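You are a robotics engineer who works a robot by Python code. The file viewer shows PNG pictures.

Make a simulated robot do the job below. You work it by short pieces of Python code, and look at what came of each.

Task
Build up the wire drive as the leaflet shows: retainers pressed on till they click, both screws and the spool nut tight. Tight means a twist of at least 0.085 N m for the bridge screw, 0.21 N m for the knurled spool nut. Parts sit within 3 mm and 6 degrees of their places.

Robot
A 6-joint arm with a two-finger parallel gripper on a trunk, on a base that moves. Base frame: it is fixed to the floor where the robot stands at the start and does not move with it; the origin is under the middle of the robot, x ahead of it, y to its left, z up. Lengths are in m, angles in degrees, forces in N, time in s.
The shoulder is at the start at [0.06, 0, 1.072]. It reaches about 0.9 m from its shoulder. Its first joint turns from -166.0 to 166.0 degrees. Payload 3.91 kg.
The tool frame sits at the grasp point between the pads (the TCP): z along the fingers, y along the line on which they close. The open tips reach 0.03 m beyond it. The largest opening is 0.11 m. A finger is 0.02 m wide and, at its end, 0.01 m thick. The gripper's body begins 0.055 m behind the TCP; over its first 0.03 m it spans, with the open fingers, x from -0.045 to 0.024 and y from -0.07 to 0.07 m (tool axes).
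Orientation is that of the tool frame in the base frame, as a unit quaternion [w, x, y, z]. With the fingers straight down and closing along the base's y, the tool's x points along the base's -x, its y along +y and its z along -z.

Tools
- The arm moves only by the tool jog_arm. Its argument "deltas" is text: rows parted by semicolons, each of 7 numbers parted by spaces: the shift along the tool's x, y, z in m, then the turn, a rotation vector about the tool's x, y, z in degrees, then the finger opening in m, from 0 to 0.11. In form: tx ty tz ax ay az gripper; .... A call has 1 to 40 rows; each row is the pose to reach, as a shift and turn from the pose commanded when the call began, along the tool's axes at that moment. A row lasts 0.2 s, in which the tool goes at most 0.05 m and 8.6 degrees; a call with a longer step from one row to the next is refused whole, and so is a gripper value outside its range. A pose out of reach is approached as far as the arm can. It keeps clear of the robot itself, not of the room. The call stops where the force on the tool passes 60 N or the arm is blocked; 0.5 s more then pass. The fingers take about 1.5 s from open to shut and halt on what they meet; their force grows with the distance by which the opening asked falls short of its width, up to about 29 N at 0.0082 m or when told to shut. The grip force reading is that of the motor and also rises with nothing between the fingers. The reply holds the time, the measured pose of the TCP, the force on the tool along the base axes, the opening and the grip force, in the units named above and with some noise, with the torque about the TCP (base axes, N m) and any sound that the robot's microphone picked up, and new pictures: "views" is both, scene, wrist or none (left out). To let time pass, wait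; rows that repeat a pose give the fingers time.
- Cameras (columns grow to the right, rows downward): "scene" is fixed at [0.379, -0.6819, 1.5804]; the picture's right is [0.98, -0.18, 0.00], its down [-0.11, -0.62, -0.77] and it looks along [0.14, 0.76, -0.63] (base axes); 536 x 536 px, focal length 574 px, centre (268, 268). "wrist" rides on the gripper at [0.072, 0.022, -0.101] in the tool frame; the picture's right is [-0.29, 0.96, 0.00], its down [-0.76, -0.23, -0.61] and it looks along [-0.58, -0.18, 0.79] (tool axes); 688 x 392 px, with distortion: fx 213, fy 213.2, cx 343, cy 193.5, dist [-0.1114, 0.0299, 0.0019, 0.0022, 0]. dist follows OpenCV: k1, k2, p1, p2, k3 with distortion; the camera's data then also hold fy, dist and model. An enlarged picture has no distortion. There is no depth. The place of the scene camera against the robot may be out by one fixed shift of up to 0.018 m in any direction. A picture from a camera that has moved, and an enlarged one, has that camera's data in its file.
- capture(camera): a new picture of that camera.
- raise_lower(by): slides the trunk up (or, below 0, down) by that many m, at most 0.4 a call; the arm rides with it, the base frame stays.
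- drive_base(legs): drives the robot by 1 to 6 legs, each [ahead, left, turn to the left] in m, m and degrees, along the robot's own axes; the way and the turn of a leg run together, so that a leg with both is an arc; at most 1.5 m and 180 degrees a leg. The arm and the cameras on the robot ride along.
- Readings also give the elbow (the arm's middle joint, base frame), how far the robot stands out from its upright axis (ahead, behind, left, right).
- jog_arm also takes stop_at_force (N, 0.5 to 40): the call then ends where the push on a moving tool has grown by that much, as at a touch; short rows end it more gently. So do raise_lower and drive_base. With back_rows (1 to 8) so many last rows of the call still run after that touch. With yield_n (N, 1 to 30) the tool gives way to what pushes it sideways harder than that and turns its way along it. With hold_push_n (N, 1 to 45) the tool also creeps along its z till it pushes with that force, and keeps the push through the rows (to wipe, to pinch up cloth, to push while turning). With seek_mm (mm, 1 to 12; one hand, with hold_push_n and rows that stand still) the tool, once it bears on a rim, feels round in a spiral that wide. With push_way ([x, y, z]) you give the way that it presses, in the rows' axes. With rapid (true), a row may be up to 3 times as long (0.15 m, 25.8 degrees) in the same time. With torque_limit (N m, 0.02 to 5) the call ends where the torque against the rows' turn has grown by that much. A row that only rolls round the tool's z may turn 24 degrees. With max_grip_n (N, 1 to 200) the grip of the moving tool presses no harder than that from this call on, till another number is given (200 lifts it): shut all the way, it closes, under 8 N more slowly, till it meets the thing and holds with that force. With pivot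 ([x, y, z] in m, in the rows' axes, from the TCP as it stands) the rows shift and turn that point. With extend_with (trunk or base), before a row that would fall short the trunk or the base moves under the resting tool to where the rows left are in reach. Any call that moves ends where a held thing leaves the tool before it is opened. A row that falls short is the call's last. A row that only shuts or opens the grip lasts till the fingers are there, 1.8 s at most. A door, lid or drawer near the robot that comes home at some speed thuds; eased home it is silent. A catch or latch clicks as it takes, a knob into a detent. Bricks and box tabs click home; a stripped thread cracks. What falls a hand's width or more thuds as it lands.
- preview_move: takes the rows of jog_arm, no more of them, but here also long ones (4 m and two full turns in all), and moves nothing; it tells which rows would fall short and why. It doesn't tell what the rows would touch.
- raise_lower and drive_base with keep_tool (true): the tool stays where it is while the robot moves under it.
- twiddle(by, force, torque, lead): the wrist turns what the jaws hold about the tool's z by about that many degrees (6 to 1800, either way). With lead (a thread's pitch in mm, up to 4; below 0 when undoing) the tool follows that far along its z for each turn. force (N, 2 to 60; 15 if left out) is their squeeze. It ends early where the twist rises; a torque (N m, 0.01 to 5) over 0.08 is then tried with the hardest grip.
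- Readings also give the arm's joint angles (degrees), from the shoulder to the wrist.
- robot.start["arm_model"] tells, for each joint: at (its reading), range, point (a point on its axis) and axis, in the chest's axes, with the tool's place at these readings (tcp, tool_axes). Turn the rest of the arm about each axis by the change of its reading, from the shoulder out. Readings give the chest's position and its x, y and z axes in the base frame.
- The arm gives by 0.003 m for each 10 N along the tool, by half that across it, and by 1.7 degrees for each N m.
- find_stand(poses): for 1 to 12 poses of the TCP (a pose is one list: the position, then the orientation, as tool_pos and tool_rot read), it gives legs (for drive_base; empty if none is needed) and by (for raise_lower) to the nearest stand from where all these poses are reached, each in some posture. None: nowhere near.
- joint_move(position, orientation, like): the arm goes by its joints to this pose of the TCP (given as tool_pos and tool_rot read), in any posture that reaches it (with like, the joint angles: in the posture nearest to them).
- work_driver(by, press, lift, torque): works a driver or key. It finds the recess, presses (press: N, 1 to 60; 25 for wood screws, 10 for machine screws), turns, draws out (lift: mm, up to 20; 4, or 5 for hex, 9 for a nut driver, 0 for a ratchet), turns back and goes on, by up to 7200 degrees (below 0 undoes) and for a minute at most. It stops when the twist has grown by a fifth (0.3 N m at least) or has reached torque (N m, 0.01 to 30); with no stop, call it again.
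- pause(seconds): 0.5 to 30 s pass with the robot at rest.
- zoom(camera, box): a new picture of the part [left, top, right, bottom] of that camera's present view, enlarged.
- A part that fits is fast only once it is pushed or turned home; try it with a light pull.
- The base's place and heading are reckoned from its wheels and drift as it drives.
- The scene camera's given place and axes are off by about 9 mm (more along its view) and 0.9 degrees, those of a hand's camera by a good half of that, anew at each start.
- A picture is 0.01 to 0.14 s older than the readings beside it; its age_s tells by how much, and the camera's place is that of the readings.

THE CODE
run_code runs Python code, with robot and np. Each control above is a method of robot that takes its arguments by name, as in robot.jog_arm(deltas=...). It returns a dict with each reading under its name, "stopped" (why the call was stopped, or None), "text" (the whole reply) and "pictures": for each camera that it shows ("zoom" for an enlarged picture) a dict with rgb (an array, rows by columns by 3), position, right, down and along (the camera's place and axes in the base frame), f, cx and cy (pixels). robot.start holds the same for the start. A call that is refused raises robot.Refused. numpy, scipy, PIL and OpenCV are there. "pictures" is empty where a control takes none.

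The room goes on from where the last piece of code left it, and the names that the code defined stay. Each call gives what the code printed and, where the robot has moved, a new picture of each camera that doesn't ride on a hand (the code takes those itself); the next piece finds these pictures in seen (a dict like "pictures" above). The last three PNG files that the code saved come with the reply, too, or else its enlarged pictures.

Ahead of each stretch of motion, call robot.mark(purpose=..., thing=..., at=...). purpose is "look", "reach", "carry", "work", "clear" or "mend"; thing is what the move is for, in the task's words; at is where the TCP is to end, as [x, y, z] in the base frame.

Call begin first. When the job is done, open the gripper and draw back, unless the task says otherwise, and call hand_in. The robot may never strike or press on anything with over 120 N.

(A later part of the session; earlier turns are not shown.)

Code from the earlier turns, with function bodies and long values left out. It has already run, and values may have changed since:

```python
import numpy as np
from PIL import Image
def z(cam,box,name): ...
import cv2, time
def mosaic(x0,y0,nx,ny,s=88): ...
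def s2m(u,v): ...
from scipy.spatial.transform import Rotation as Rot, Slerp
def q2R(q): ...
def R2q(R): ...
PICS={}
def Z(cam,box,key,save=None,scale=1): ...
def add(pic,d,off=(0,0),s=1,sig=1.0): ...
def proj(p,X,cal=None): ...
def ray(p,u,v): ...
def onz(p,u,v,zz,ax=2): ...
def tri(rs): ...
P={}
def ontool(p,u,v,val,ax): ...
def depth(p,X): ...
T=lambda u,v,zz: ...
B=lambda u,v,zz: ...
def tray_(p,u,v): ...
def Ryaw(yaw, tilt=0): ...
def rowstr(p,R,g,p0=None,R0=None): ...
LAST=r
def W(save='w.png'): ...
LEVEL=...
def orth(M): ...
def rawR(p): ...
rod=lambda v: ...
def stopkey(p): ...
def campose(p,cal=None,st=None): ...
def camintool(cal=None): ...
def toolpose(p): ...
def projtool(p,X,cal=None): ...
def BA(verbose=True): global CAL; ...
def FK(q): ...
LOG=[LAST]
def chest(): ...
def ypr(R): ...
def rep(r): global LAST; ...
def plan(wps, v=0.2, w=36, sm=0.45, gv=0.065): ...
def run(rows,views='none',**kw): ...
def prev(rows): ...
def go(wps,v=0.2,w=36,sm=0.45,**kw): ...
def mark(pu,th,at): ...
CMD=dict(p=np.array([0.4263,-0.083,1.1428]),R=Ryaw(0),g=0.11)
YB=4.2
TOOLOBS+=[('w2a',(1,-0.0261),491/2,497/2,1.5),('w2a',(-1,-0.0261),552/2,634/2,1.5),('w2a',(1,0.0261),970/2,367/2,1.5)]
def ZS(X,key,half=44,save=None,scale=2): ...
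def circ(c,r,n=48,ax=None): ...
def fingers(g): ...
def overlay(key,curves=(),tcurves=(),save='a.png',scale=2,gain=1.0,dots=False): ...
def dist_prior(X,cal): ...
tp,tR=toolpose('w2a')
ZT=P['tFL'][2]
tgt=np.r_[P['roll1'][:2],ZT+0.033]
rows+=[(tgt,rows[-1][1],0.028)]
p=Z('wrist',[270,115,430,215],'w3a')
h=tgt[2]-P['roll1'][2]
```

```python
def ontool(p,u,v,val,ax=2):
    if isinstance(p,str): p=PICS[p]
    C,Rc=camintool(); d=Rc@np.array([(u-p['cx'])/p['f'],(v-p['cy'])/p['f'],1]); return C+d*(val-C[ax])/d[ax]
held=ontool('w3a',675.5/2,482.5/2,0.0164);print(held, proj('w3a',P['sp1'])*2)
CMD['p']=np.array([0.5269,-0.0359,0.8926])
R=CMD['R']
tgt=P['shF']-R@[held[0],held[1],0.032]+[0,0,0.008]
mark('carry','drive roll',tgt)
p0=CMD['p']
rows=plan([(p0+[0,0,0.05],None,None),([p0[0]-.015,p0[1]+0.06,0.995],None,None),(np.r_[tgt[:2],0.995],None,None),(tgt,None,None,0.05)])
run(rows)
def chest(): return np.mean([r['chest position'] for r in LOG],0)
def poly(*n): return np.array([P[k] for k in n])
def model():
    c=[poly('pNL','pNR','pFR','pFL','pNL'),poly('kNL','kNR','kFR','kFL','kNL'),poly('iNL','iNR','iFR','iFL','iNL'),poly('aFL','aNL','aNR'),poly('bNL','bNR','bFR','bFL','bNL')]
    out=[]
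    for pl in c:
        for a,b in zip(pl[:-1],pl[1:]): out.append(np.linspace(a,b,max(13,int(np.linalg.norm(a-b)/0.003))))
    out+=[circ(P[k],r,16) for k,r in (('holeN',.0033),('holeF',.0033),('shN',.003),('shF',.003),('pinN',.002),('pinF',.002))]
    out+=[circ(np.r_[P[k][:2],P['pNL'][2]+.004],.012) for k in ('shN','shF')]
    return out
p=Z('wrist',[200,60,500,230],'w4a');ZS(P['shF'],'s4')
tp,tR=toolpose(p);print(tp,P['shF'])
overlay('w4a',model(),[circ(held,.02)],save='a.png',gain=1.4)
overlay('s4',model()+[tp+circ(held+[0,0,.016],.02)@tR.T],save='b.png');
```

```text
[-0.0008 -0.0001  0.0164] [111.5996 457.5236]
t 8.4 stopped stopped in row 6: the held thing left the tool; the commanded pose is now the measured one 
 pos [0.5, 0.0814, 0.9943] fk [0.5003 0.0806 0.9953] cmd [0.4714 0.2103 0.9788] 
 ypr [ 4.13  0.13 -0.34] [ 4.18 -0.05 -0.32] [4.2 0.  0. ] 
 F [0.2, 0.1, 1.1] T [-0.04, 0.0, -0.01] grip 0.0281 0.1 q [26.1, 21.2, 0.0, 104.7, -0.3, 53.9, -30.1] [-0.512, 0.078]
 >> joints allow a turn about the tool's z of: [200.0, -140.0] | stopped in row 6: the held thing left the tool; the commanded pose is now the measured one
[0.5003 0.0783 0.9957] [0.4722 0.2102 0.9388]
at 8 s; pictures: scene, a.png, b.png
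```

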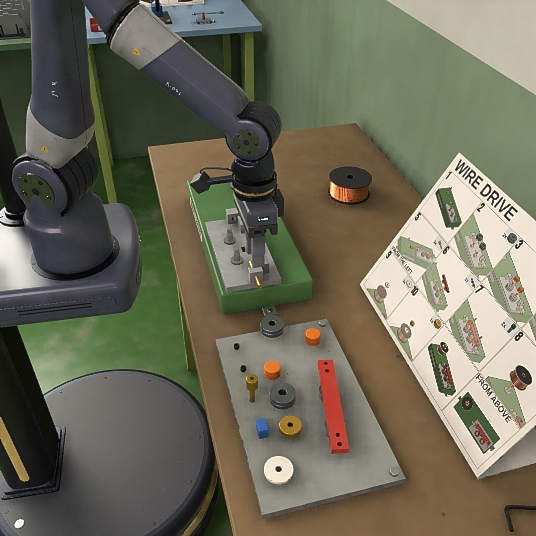

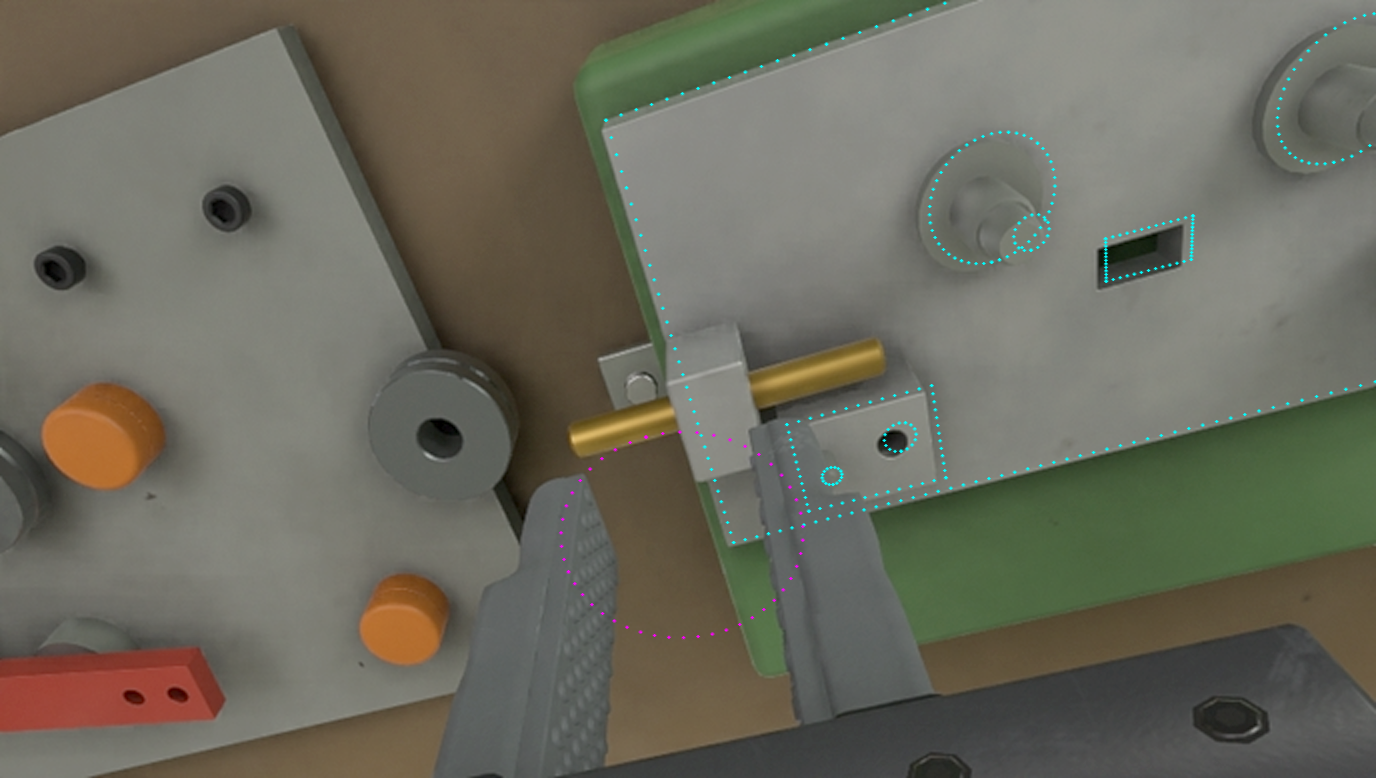

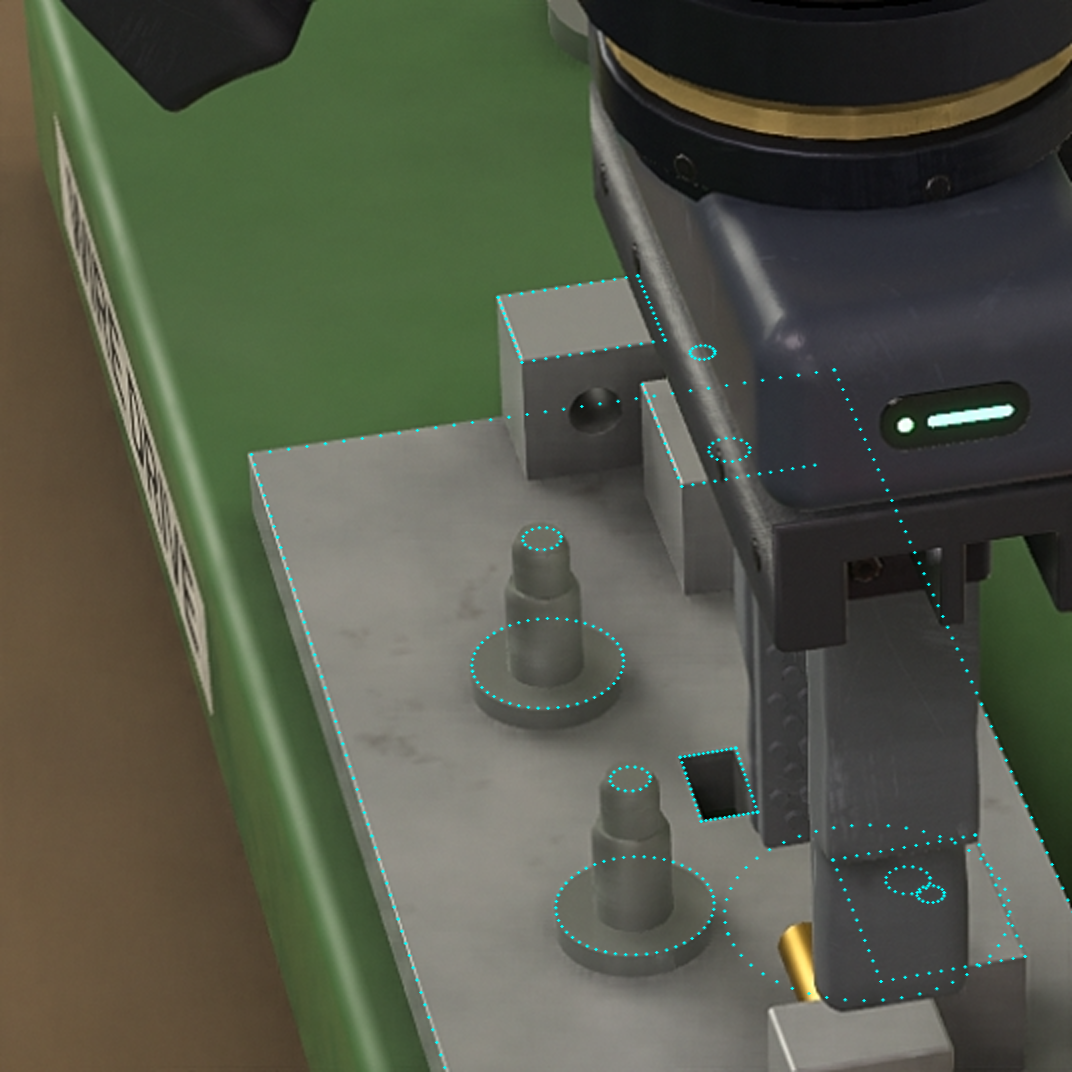

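```python
for x in rows[:7]: print(x[0],x[2])
add('w4a',dict(tFL=(276,28),s1=(221,211),s2=(54,270),pNL=(603,129),holeN=(893,442),bFL=(923,391),bFR=(936,481),kNL=(1097,249),kNR=(1098,290),kFL=(1184,224),kFR=(1183,266),bh1=(177,695),bh2=(134,697),sp1=(151,496),sp2=(361,664),shN=(1019,245)),s=2,sig=.6)
ZS([0.52,0.0,0.876],'s4b',save='a.png')
BA(False)
print(onz('w4a',439.5/2,439/2,P['roll1'][2]),toolpose('w4a')[0])
t3=np.array([0.5269,-0.0359,0.8926]);R3=Ryaw(YB)
for uv,x in (((503,473),.024),((851,409),-.024)):
    C,d=ray('s3',uv[0]/2,uv[1]/2);C=R3.T@(C-t3);d=R3.T@d;print([C+d*(y-C[1])/d[1] for y in (-.05,-.055,-.06)])
Z('wrist',[255,125,345,185],'w4b','b.png',2);
print(LAST['text'])
```

```text
[ 0.5269 -0.0359  0.9019] 0.028
[ 0.5259 -0.032   0.926 ] 0.028
[ 0.5219 -0.016   0.9571] 0.028
[0.515  0.0124 0.9808] 0.028
[0.5071 0.0467 0.9929] 0.028
[0.4987 0.0847 0.995 ] 0.028
[0.4903 0.1235 0.995 ] 0.028
cal [-0.0048  0.0059  0.0038  0.0008  0.0117  0.0039 -0.0038  0.0018 -0.008   0.0058 -0.0017 -0.0002  0.0003  0.0001  0.0003] 
sd [0.0026 0.002  0.0017 0.0016 0.0028 0.0025 0.0004 0.0006 0.0016 0.0018 0.0022 0.0026 0.0002 0.0007 0.0004] cost 61.578532164116794 616
[ 0.237  -0.2997  1.2449] [-0.     -0.0005 -0.0015  0.0026 -0.0008  0.0017]
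[ 0.3539 -0.0608  1.244 ] [-0.0001  0.0002 -0.0001 -0.001  -0.0004 -0.    ]
[0.4269 0.0961 1.0968] [ 0.0006 -0.0004 -0.0006  0.0004  0.001  -0.0005]
[ 0.4561 -0.0222  1.0403] [-0.0004  0.0003  0.0008  0.0006 -0.0005  0.0003]
[0.5171 0.0076 0.8761] [0.4998 0.0792 0.9959]
[array([ 0.0205, -0.05  , -0.0487]), array([ 0.0221, -0.055 , -0.0541]), array([ 0.0236, -0.06  , -0.0595])]
[array([-0.0251, -0.05  , -0.0481]), array([-0.0232, -0.055 , -0.0535]), array([-0.0212, -0.06  , -0.059 ])]
clock: 8.4
tool_pos: [0.5, 0.0814, 0.9943]
tool_rot: [-0.001, -0.036, 0.999, -0.003]
contact_force: [0.2, 0.1, 1.1]
wrist_torque: [-0.04, 0.0, -0.01]
grip_width: 0.0281
grasp_force: 0.1
joint angles: [26.1, 21.2, 0.0, 104.7, -0.3, 53.9, -30.1]
elbow: [0.2727, 0.1914, 1.4199]
joints allow a turn about the tool's z of: [200.0, -140.0]
trunk travel left (down, up): [-0.512, 0.078]
robot x, y, heading: [0.1205, 0.2409, -0.1]
stands out: [0.438, 0.296, 0.296, 0.296]
chest position: [0.1186, 0.2399, 1.0707]
chest axes: [[1.0, -0.0009, -0.0002], [0.0009, 1.0, -0.0004], [0.0002, 0.0004, 1.0]]
stopped in row 6: the held thing left the tool; the commanded pose is now the measured one
at 8 s; pictures: a.png, b.png
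```

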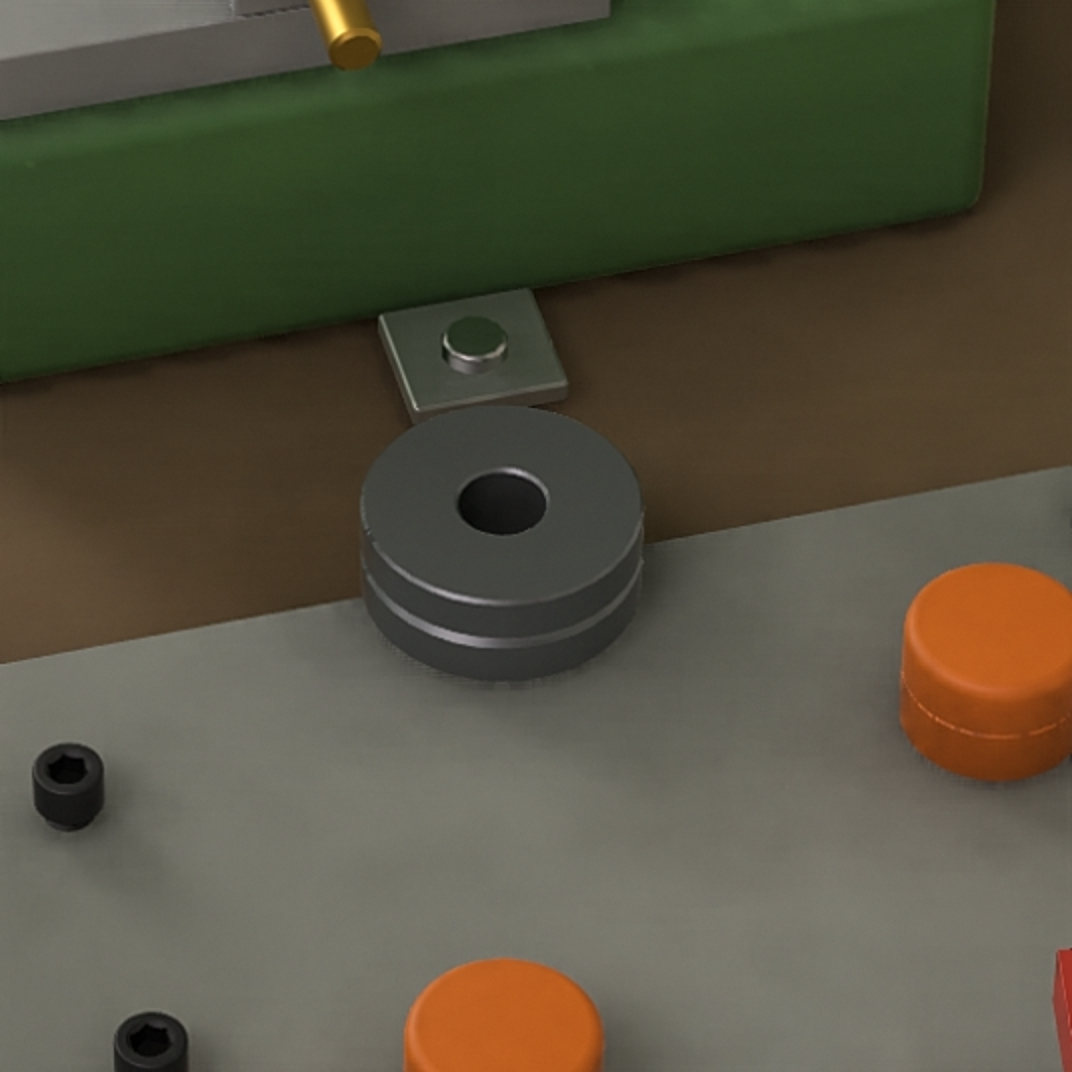

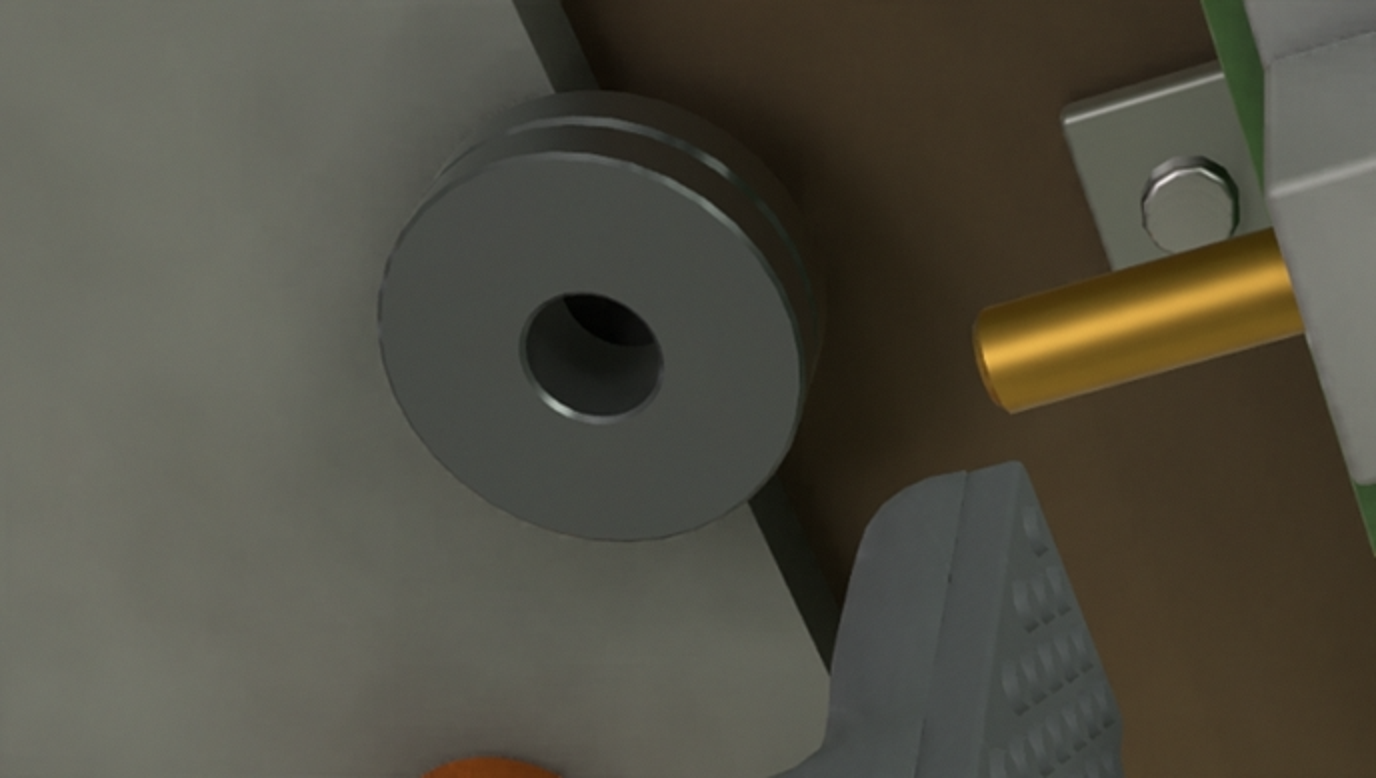

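```python
OFF=np.array([-0.0004,-0.0012,0.0003])
def est():
    fp,fR=FK(LAST['joint angles'])
    p=0.65*(fp+chest())+0.35*np.array(LAST['tool_pos'])+OFF
    R=Rot.from_matrix([fR,q2R(LAST['tool_rot'])]).mean([.6,.4]).as_matrix()
    return p,R
def sync():
    CMD['p'],CMD['R']=est(); print('sync',CMD['p'],ypr(CMD['R']))
def run(rows,views='none',**kw):
    s='; '.join(rowstr(*x) for x in rows)
    r=robot.jog_arm(deltas=s,views=views,**kw)
    CMD.update(p=np.array(rows[-1][0]),R=rows[-1][1],g=rows[-1][2])
    rep(r); print(' est',est()[0])
    if r['stopped'] or 'hold_push_n' in kw or 'yield_n' in kw: sync()
    return r
sync()
ZT=P['tFL'][2];RB=Ryaw(YB)
c=(onz('w4b',592/2,358/2,P['roll1'][2])+onz('s4b',503.5/2,501/2,P['roll1'][2]))/2;print(c,ZT)
tgt=np.array([c[0],c[1]-0.0008,ZT+0.032])
mark('mend','drive roll',tgt)
rows=plan([(np.r_[tgt[:2],0.985],RB,0.05),(tgt+[0,0,0.025],None,None,0.12),(tgt,None,None,0.05)])
rows+=[(tgt,RB,0.0)]
r=run(rows)
p=Z('wrist',[270,115,430,215],'w5a')
h=tgt[2]-P['roll1'][2]
overlay('w5a',[],[circ([0,0,h],.02),circ([0,0,h],.0065)],save='a.png',gain=1.4,scale=1)
if not r['stopped']:
    mark('carry','drive roll',tgt+[0,0,0.02])
    go([(tgt+[0,-0.002,0.02],None,None)],v=0.06)
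    p=Z('wrist',[270,115,430,215],'w6a')
    overlay('w6a',[],[circ([0,0,h],.02),circ([0,0,h],.0065)],save='b.png',gain=1.4)
```

```text
sync [0.4998 0.0797 0.9953] [ 4.16  0.02 -0.33]
[0.5172 0.008  0.8761] 0.8604611822748081
t 11.4 stopped None 
 pos [0.5171, 0.0078, 0.8921] fk [0.5183 0.0071 0.8923] cmd [0.5172 0.0072 0.8925] 
 ypr [ 4.13  0.12 -0.22] [ 4.13  0.04 -0.23] [4.2 0.  0. ] 
 F [1.6, 1.0, 0.9] T [0.02, 0.01, 0.0] grip 0.0383 28.4 q [34.2, 40.1, 0.0, 98.5, -0.3, 41.3, -38.1] [-0.512, 0.078]
 >> joints allow a turn about the tool's z of: [210.0, -130.0]
 est [0.5175 0.0061 0.8926]
t 12.5 stopped None 
 pos [0.5176, 0.0042, 0.9117] fk [0.5176 0.0047 0.9128] cmd [0.5172 0.0052 0.9125] 
 ypr [ 4.13  0.12 -0.22] [ 4.11  0.05 -0.24] [4.2 0.  0. ] 
 F [-0.6, 0.1, -1.0] T [-0.01, -0.04, -0.03] grip 0.0383 28.9 q [34.5, 37.5, 0.0, 98.0, -0.3, 44.4, -38.4] [-0.512, 0.078]
 >> joints allow a turn about the tool's z of: [210.0, -130.0]
 est [0.5172 0.0033 0.9127]
at 13 s; pictures: scene, a.png, b.png
```

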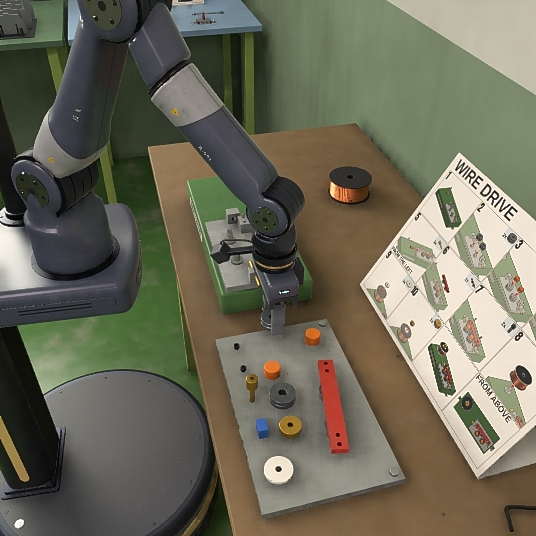

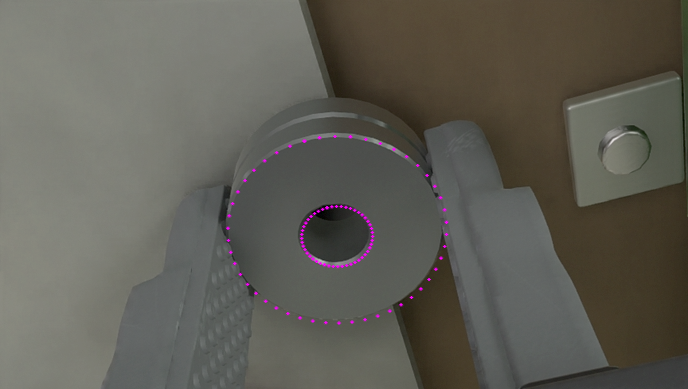

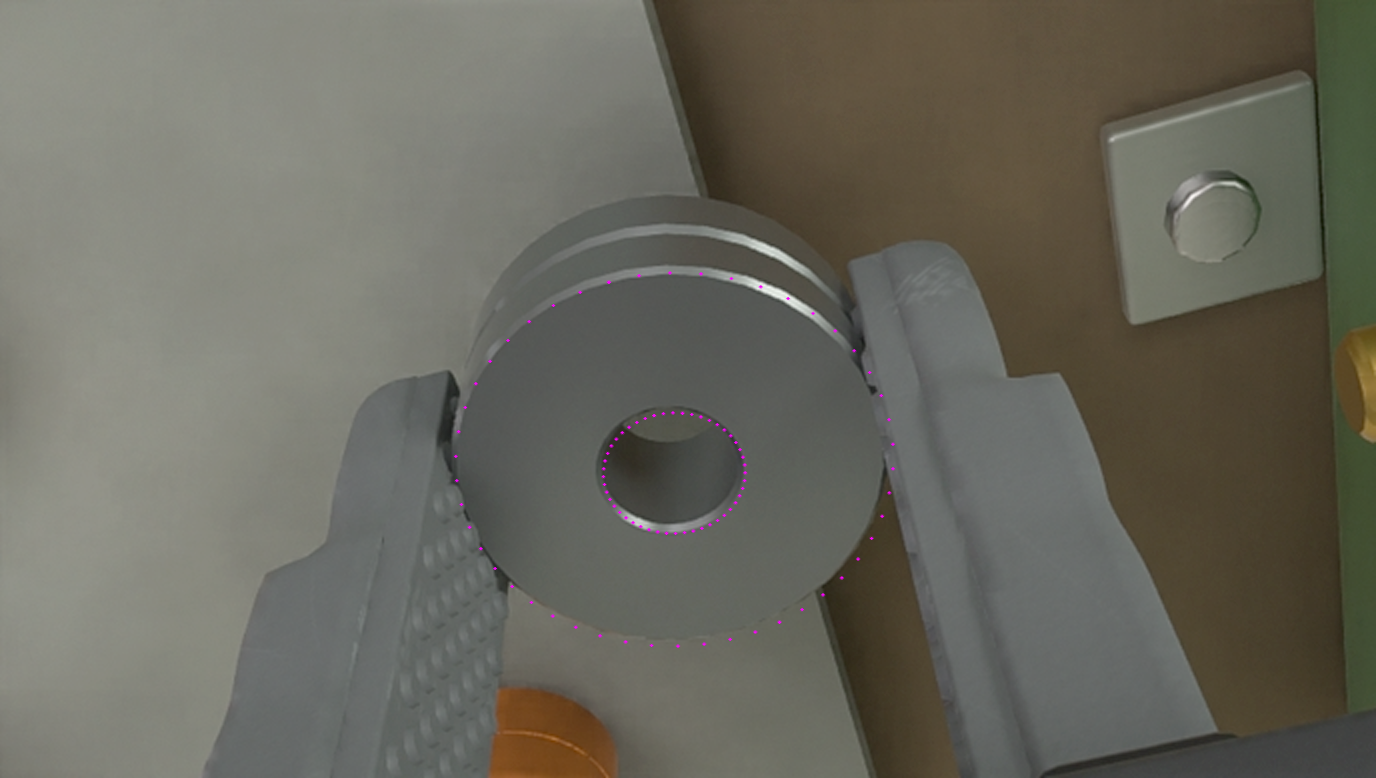

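```python
held=ontool('w6a',670.5/2,471/2,0.0164);print(held)
CMD['R']=Rot.from_euler('ZYX',[4.15,0.03,-0.2],degrees=True).as_matrix()@np.diag([-1.,1,-1]);CMD['p']=CMD['p']+[0,-0.001,0]
tgt=P['shF']-RB@[held[0],held[1],0.032]+[0,0,0.008]
mark('carry','drive roll',tgt)
p0=CMD['p']
r=go([(np.r_[p0[:2],0.965],RB,None),([p0[0]-.006,p0[1]+0.025,0.995],None,None),(np.r_[tgt[:2],0.995],None,None),(tgt,None,None,0.04)],v=0.14)
p=Z('wrist',[200,60,500,230],'w7a');ZS(P['shF'],'s7')
tp,tR=toolpose(p);print(tp,P['shF'])
overlay('w7a',model(),[circ(held,.02)],save='a.png',gain=1.4)
overlay('s7',model()+[tp+circ(held+[0,0,.016],.02)@tR.T],save='b.png');
```

```text
[ 0.0005 -0.0002  0.0164]
t 16.1 stopped None 
 pos [0.4733, 0.2104, 0.9803] fk [0.4726 0.2106 0.9799] cmd [0.4737 0.2094 0.9792] 
 ypr [4.01 0.1  0.35] [4.13 0.04 0.3 ] [4.2 0.  0. ] 
 F [-0.4, -0.3, -1.1] T [-0.05, -0.01, 0.01] grip 0.0383 29.4 q [5.7, 15.0, 0.0, 116.7, 0.4, 48.4, -10.1] [-0.512, 0.078]
 >> joints allow a turn about the tool's z of: [180.0, -160.0]
 est [0.4725 0.2093 0.9803]
[0.4728 0.2111 0.98  ] [0.4732 0.2092 0.9392]
at 16 s; pictures: scene, a.png, b.png
```

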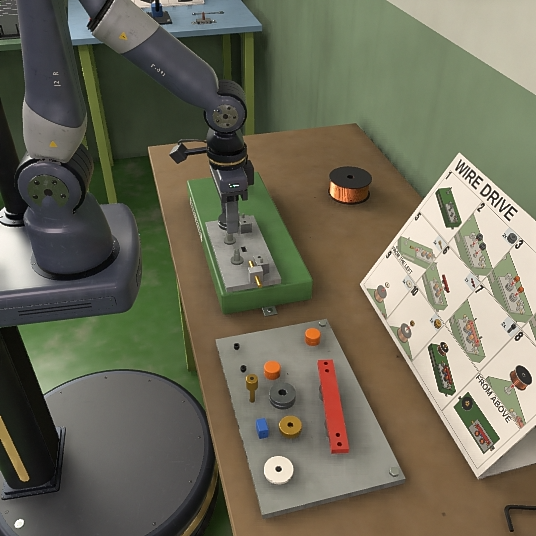

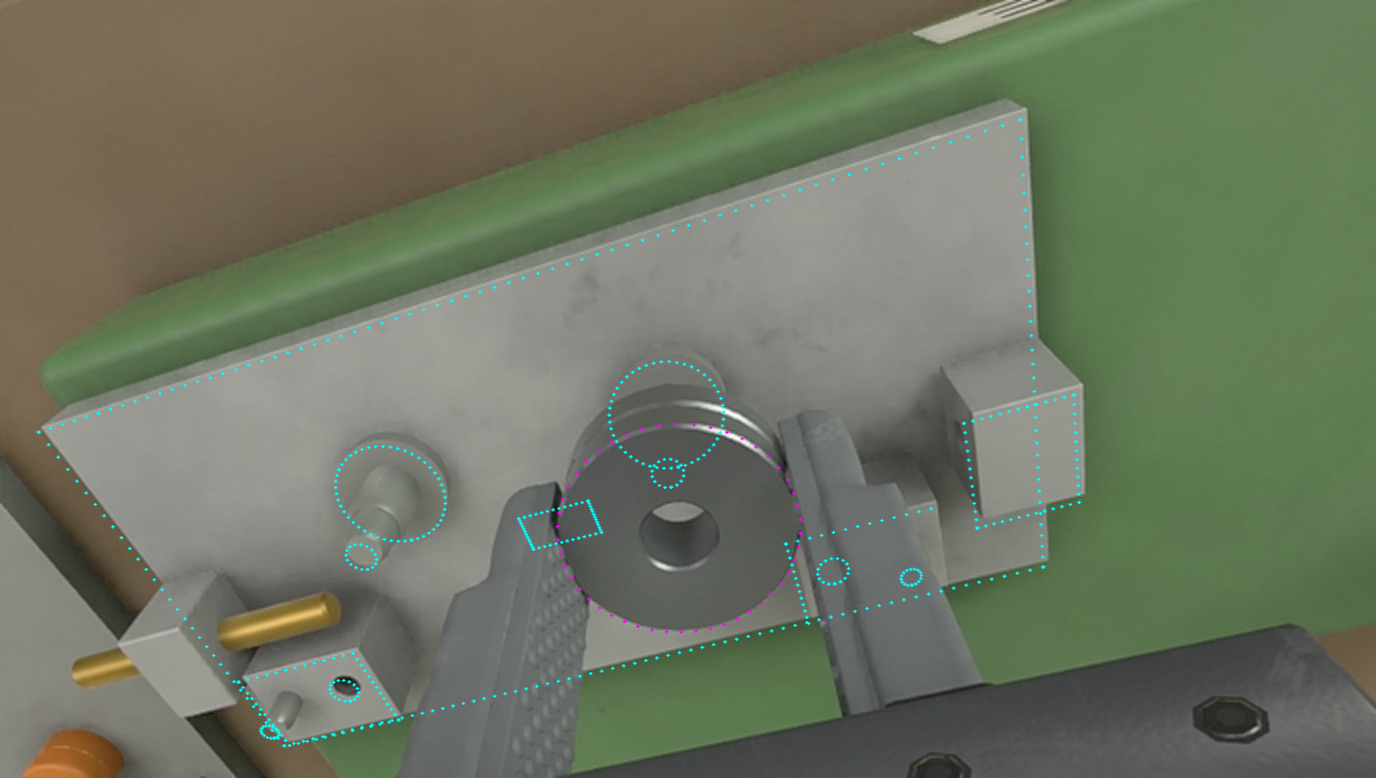

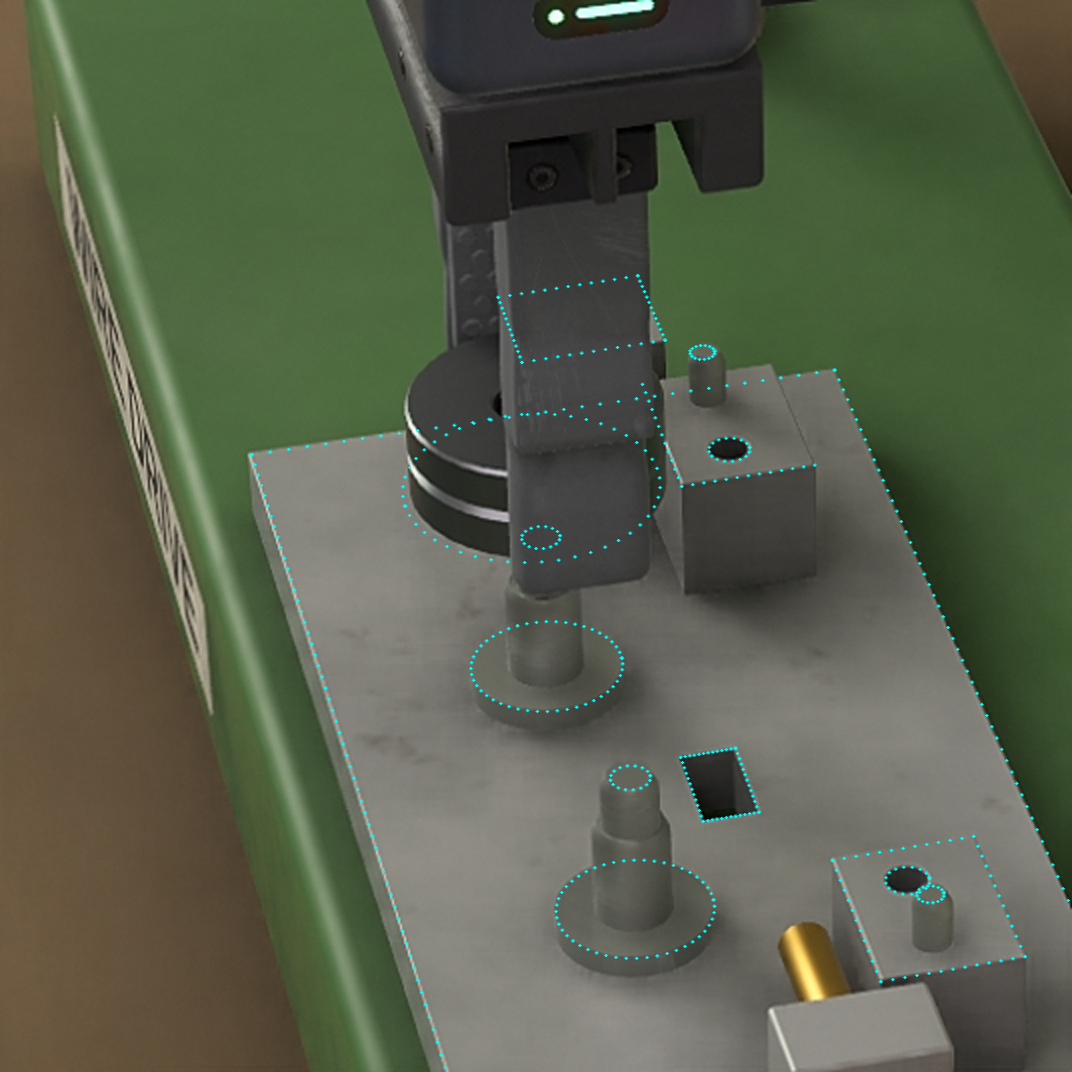

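```python
add('w7a',dict(pNL=(44,427),pFL=(1027,109),pFR=(1048,561),iNL=(973,413),iFL=(1083,384),iFR=(1085,494),iNR=(984,520),holeN=(347,686),bFL=(358,649),bFR=(403,715),bNL=(243,679),shN=(366,552)),s=2,sig=.6)
BA(False)
tp,tR=toolpose('w7a');print(tp,ypr(tR),P['shF'],P['shN'],P['pNL'],'roll bottom',tp+tR@(held+[0,0,.016]))
p=Z('wrist',[540,20,688,200],'w7b','b.png',2)
overlay('s7',model()+[tp+circ(held+[0,0,.016],.02)@tR.T,tp+circ(held,.02)@tR.T]+[tp+c@tR.T for c in fingers(.0383)],save='a.png');
```

```text
cal [-0.0037  0.0055  0.0038  0.0005  0.0102  0.0029 -0.0039  0.0019 -0.0081  0.0064 -0.0012 -0.0013  0.0004  0.0001  0.0003] 
sd [0.0023 0.002  0.0017 0.0015 0.0023 0.0021 0.0003 0.0006 0.0016 0.0018 0.0018 0.0021 0.0002 0.0007 0.0004] cost 68.36661201172704 646
[ 0.237  -0.2997  1.2449] [-0.0001 -0.0002 -0.0013  0.0024 -0.0005  0.0012]
[ 0.3539 -0.0608  1.244 ] [-0.      0.0002 -0.0001 -0.0009  0.0001 -0.0007]
[0.3994 0.2276 1.0814] [-0.0005  0.0005  0.0001 -0.0004 -0.0014  0.0016]
[0.4269 0.0961 1.0968] [ 0.0009 -0.0007 -0.0008  0.0006  0.0013 -0.001 ]
[ 0.4561 -0.0222  1.0403] [-0.0002  0.      0.0008  0.0007  0.0001 -0.0001]
[0.4731 0.2103 0.9802] [ 4.02 -0.12  0.26] [0.4726 0.2096 0.939 ] [0.4774 0.1458 0.939 ] [0.4478 0.0758 0.9099] roll bottom [0.4727 0.2102 0.9478]
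at 16 s; pictures: b.png, a.png
```

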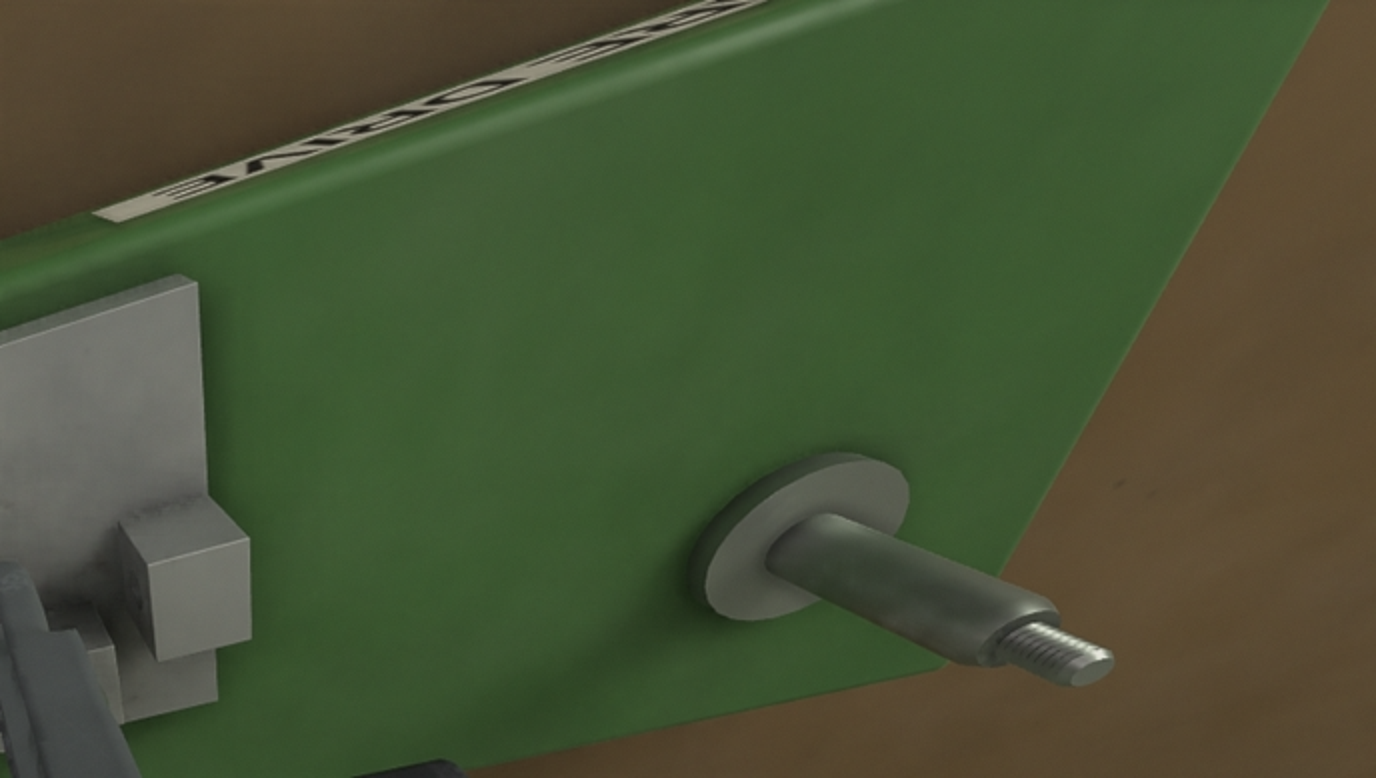

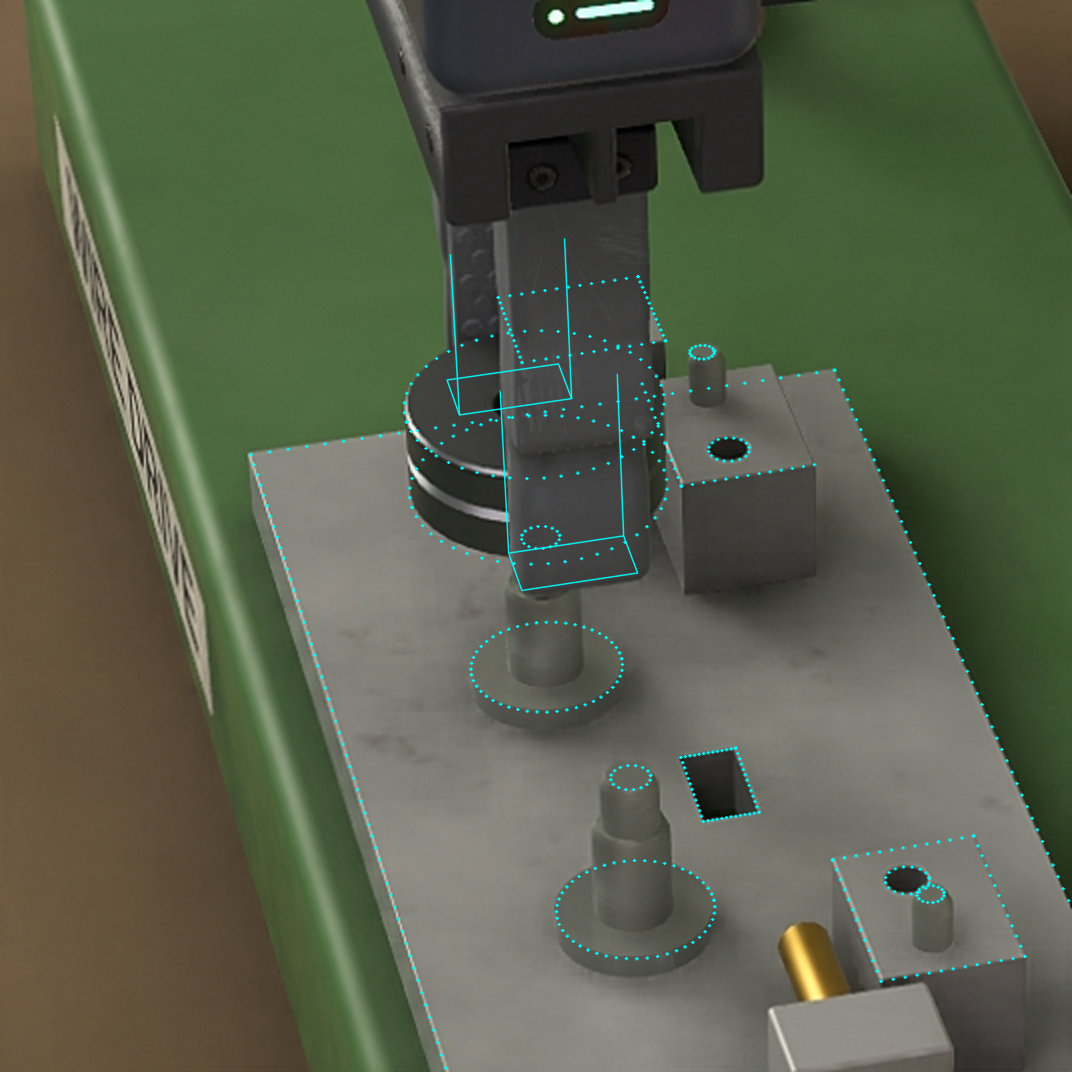

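```python
add('w7b',dict(spin=(1092,672),pFL=(197,283),iFL=(249,539),iNL=(148,564)),s=2,sig=.6)
CMD['p']=tp.copy();CMD['R']=Rot.from_euler('ZYX',[4.1,0.0,0.25],degrees=True).as_matrix()@np.diag([-1.,1,-1])
xy=(P['shF']-RB@[held[0],held[1],0])[:2]
tgt=np.r_[xy,0.9425]
mark('carry','drive roll',np.r_[xy,0.946])
r=go([(np.r_[xy,0.974],RB,None),(np.r_[xy,0.950],None,None),(tgt,None,None,0.01)],v=0.024,sm=0.3,stop_at_force=6)
p=Z('wrist',[200,60,500,230],'w8a')
overlay('w8a',model(),[circ(held,.02)],save='a.png',gain=1.4);print(toolpose(p)[0])
```

```text
t 18.9 stopped stopped in row 11: the force on the tool changed by as much as was asked; the commanded pose now lies on the row's line, as far along as the tool got 
 pos [0.4733, 0.21, 0.9461] fk [0.4733 0.2094 0.9468] cmd [0.4731 0.2098 0.9425] 
 ypr [ 4.13 -0.02  0.46] [ 4.05 -0.08  0.38] [4.2 0.  0. ] 
 F [-1.9, 2.8, -1.6] T [0.06, 0.03, -0.02] grip 0.0383 29.0 q [6.0, 20.1, 0.0, 118.5, 0.6, 41.4, -10.5] [-0.512, 0.078]
 >> joints allow a turn about the tool's z of: [180.0, -160.0] | stopped in row 11: the force on the tool changed by as much as was asked; the commanded pose now lies on the row's line, as far along as the tool got
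 est [0.4729 0.2084 0.9468]
sync [0.4729 0.2084 0.9468] [ 4.08 -0.05  0.41]
[0.473  0.2098 0.9469]
at 19 s; pictures: scene, a.png
```

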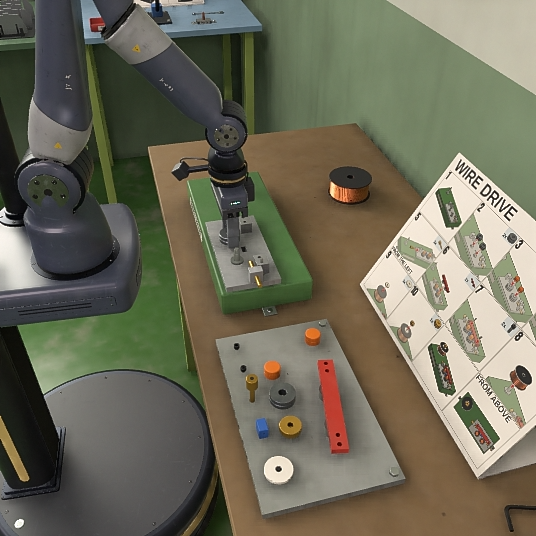

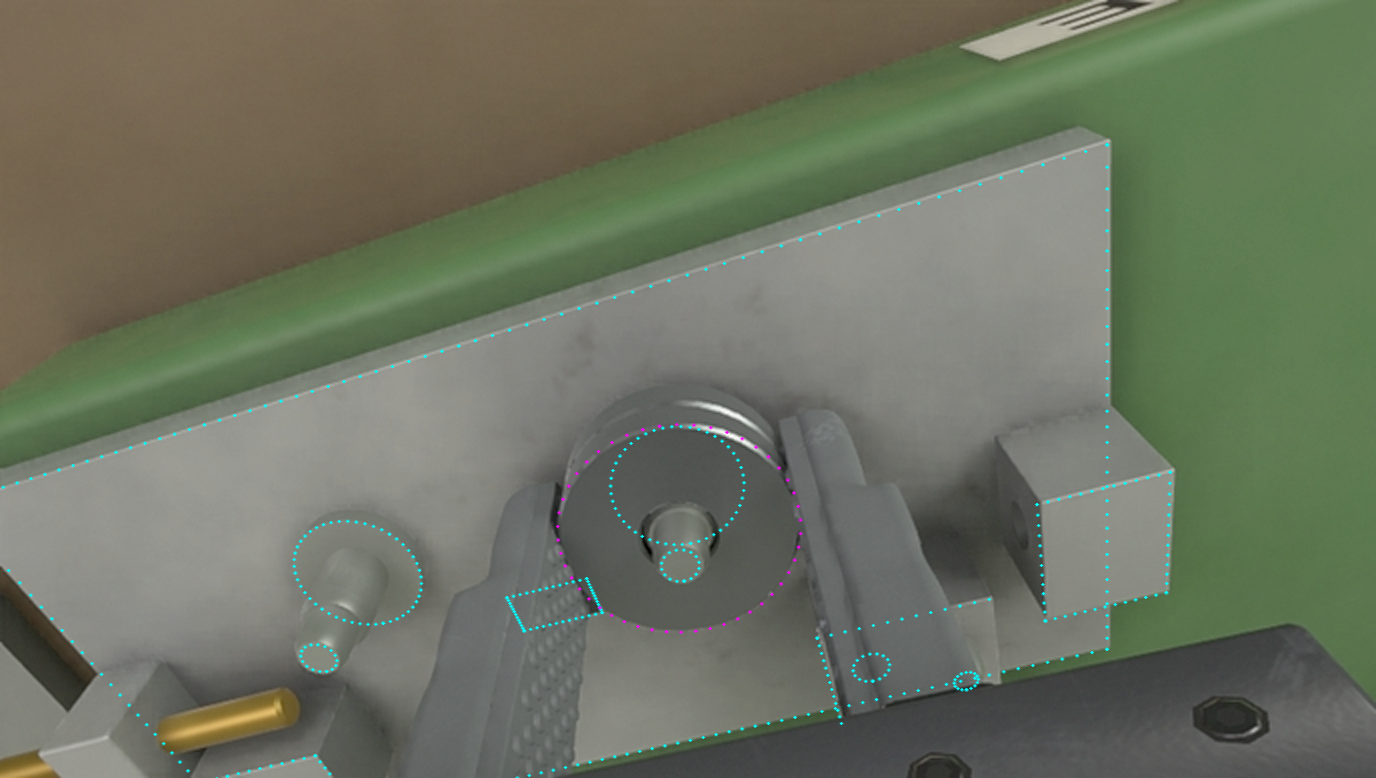

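```python
add('w8a',dict(pFL=(1110,141),pFR=(1109,649),iNL=(1042,502),iFL=(1174,469),iFR=(1169,593),iNR=(1048,621),shF=(680,566),shN=(321,659),bFL=(317,755)),s=2,sig=.6)
D=np.array([np.array(r['tool_pos'])-FK(r['joint angles'])[0]-chest() for r in LOG]);print(D*1000)
BA(False)
OFF=np.array([-0.0002,-0.0005,0.0002])
CMD['p']=np.r_[xy,0.9466];CMD['R']=RB
ZT=P['tFL'][2];print(P['roll2'],ZT,P['spin'])
p0=CMD['p'];tgt=np.r_[P['roll2'][:2],ZT+0.032]
mark('clear','drive roll',p0)
run([(p0,RB,0.048)])
mark('reach','second drive roll',tgt)
rows=plan([(np.r_[p0[:2],0.995],None,None,0.14),([0.488,0.02,0.995],None,None),(tgt+[0,0,0.065],None,None),(tgt+[0,0,0.025],None,None,0.1),(tgt,None,None,0.05)],v=0.22)
rows+=[(tgt,RB,0.0)]
r=run(rows)
p=Z('wrist',[270,115,430,215],'w9a');print(toolpose(p)[0])
overlay('w9a',[circ(P['ret2'],.013),circ(P['nut'],.016)],[circ([0,0,.0164],.02),circ([0,0,.0164],.0065)],save='a.png',gain=1.4);
ZS(P['shF'],'s9',save='b.png',scale=1);
```

```text
[[-0.1604 -0.8008 -0.7578]
 [ 0.096  -0.1619  0.4778]
 [-0.426  -0.9372 -0.2985]
 [-0.1296  1.0426 -1.1212]
 [-1.0571  0.6735 -0.338 ]
 [ 0.1223 -0.7293 -1.2216]
 [ 0.6956 -0.3262  0.361 ]
 [-0.0144  0.5615 -0.6637]]
cal [-0.0036  0.0053  0.0036  0.0003  0.01    0.003  -0.0039  0.0019 -0.0081  0.0066 -0.0014 -0.0013  0.0004  0.0001  0.0003] 
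sd [0.0022 0.002  0.0017 0.0015 0.0021 0.002  0.0003 0.0006 0.0016 0.0017 0.0017 0.0019 0.0002 0.0007 0.0004] cost 74.01477793850621 678
[ 0.237  -0.2997  1.2449] [-0.0001 -0.0001 -0.0014  0.0024 -0.0003  0.0011]
[ 0.3539 -0.0608  1.244 ] [ 0.      0.0003 -0.0002 -0.0009  0.0003 -0.0008]
[0.3994 0.2276 1.0814] [-0.0004  0.0004 -0.     -0.0003 -0.001   0.0014]
[0.3998 0.2263 1.0484] [-0.0002 -0.      0.0003 -0.     -0.0008  0.0005]
[0.4269 0.0961 1.0968] [ 0.001  -0.0007 -0.0008  0.0007  0.0013 -0.0011]
[ 0.4561 -0.0222  1.0403] [-0.0002 -0.      0.0007  0.0006  0.0003 -0.0002]
[ 0.5039 -0.1405  0.8759] 0.860276556139241 [0.5225 0.4265 0.9611]
t 19.4 stopped None 
 pos [0.4746, 0.2087, 0.9458] fk [0.4739 0.2091 0.9459] cmd [0.4731 0.2098 0.9466] 
 ypr [ 4.01  0.   -0.11] [ 4.05  0.21 -0.11] [4.2 0.  0. ] 
 F [-0.6, 1.1, -0.2] T [0.0, 0.0, 0.03] grip 0.0484 0.2 q [5.7, 20.4, 0.0, 118.3, -0.2, 41.5, -9.6] [-0.512, 0.078]
 >> mean force: [-0.32, 0.28, -0.28] | joints allow a turn about the tool's z of: [180.0, -160.0]
 est [0.4739 0.2085 0.9461]
t 24.1 stopped None 
 pos [0.5056, -0.1404, 0.8921] fk [ 0.5051 -0.1401  0.8924] cmd [ 0.5039 -0.1405  0.8923] 
 ypr [4.13 0.11 0.12] [ 4.16  0.06 -0.06] [4.2 0.  0. ] 
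 F [0.2, 1.7, 3.4] T [0.0, 0.11, -0.04] grip 0.0393 28.6 q [49.2, 49.5, 0.0, 79.2, -0.1, 51.3, -53.3] [-0.512, 0.078]
 >> joints allow a turn about the tool's z of: [220.0, -120.0]
 est [ 0.5051 -0.1407  0.8925]
[ 0.505  -0.1406  0.8922]
at 24 s; pictures: scene, a.png, b.png
```

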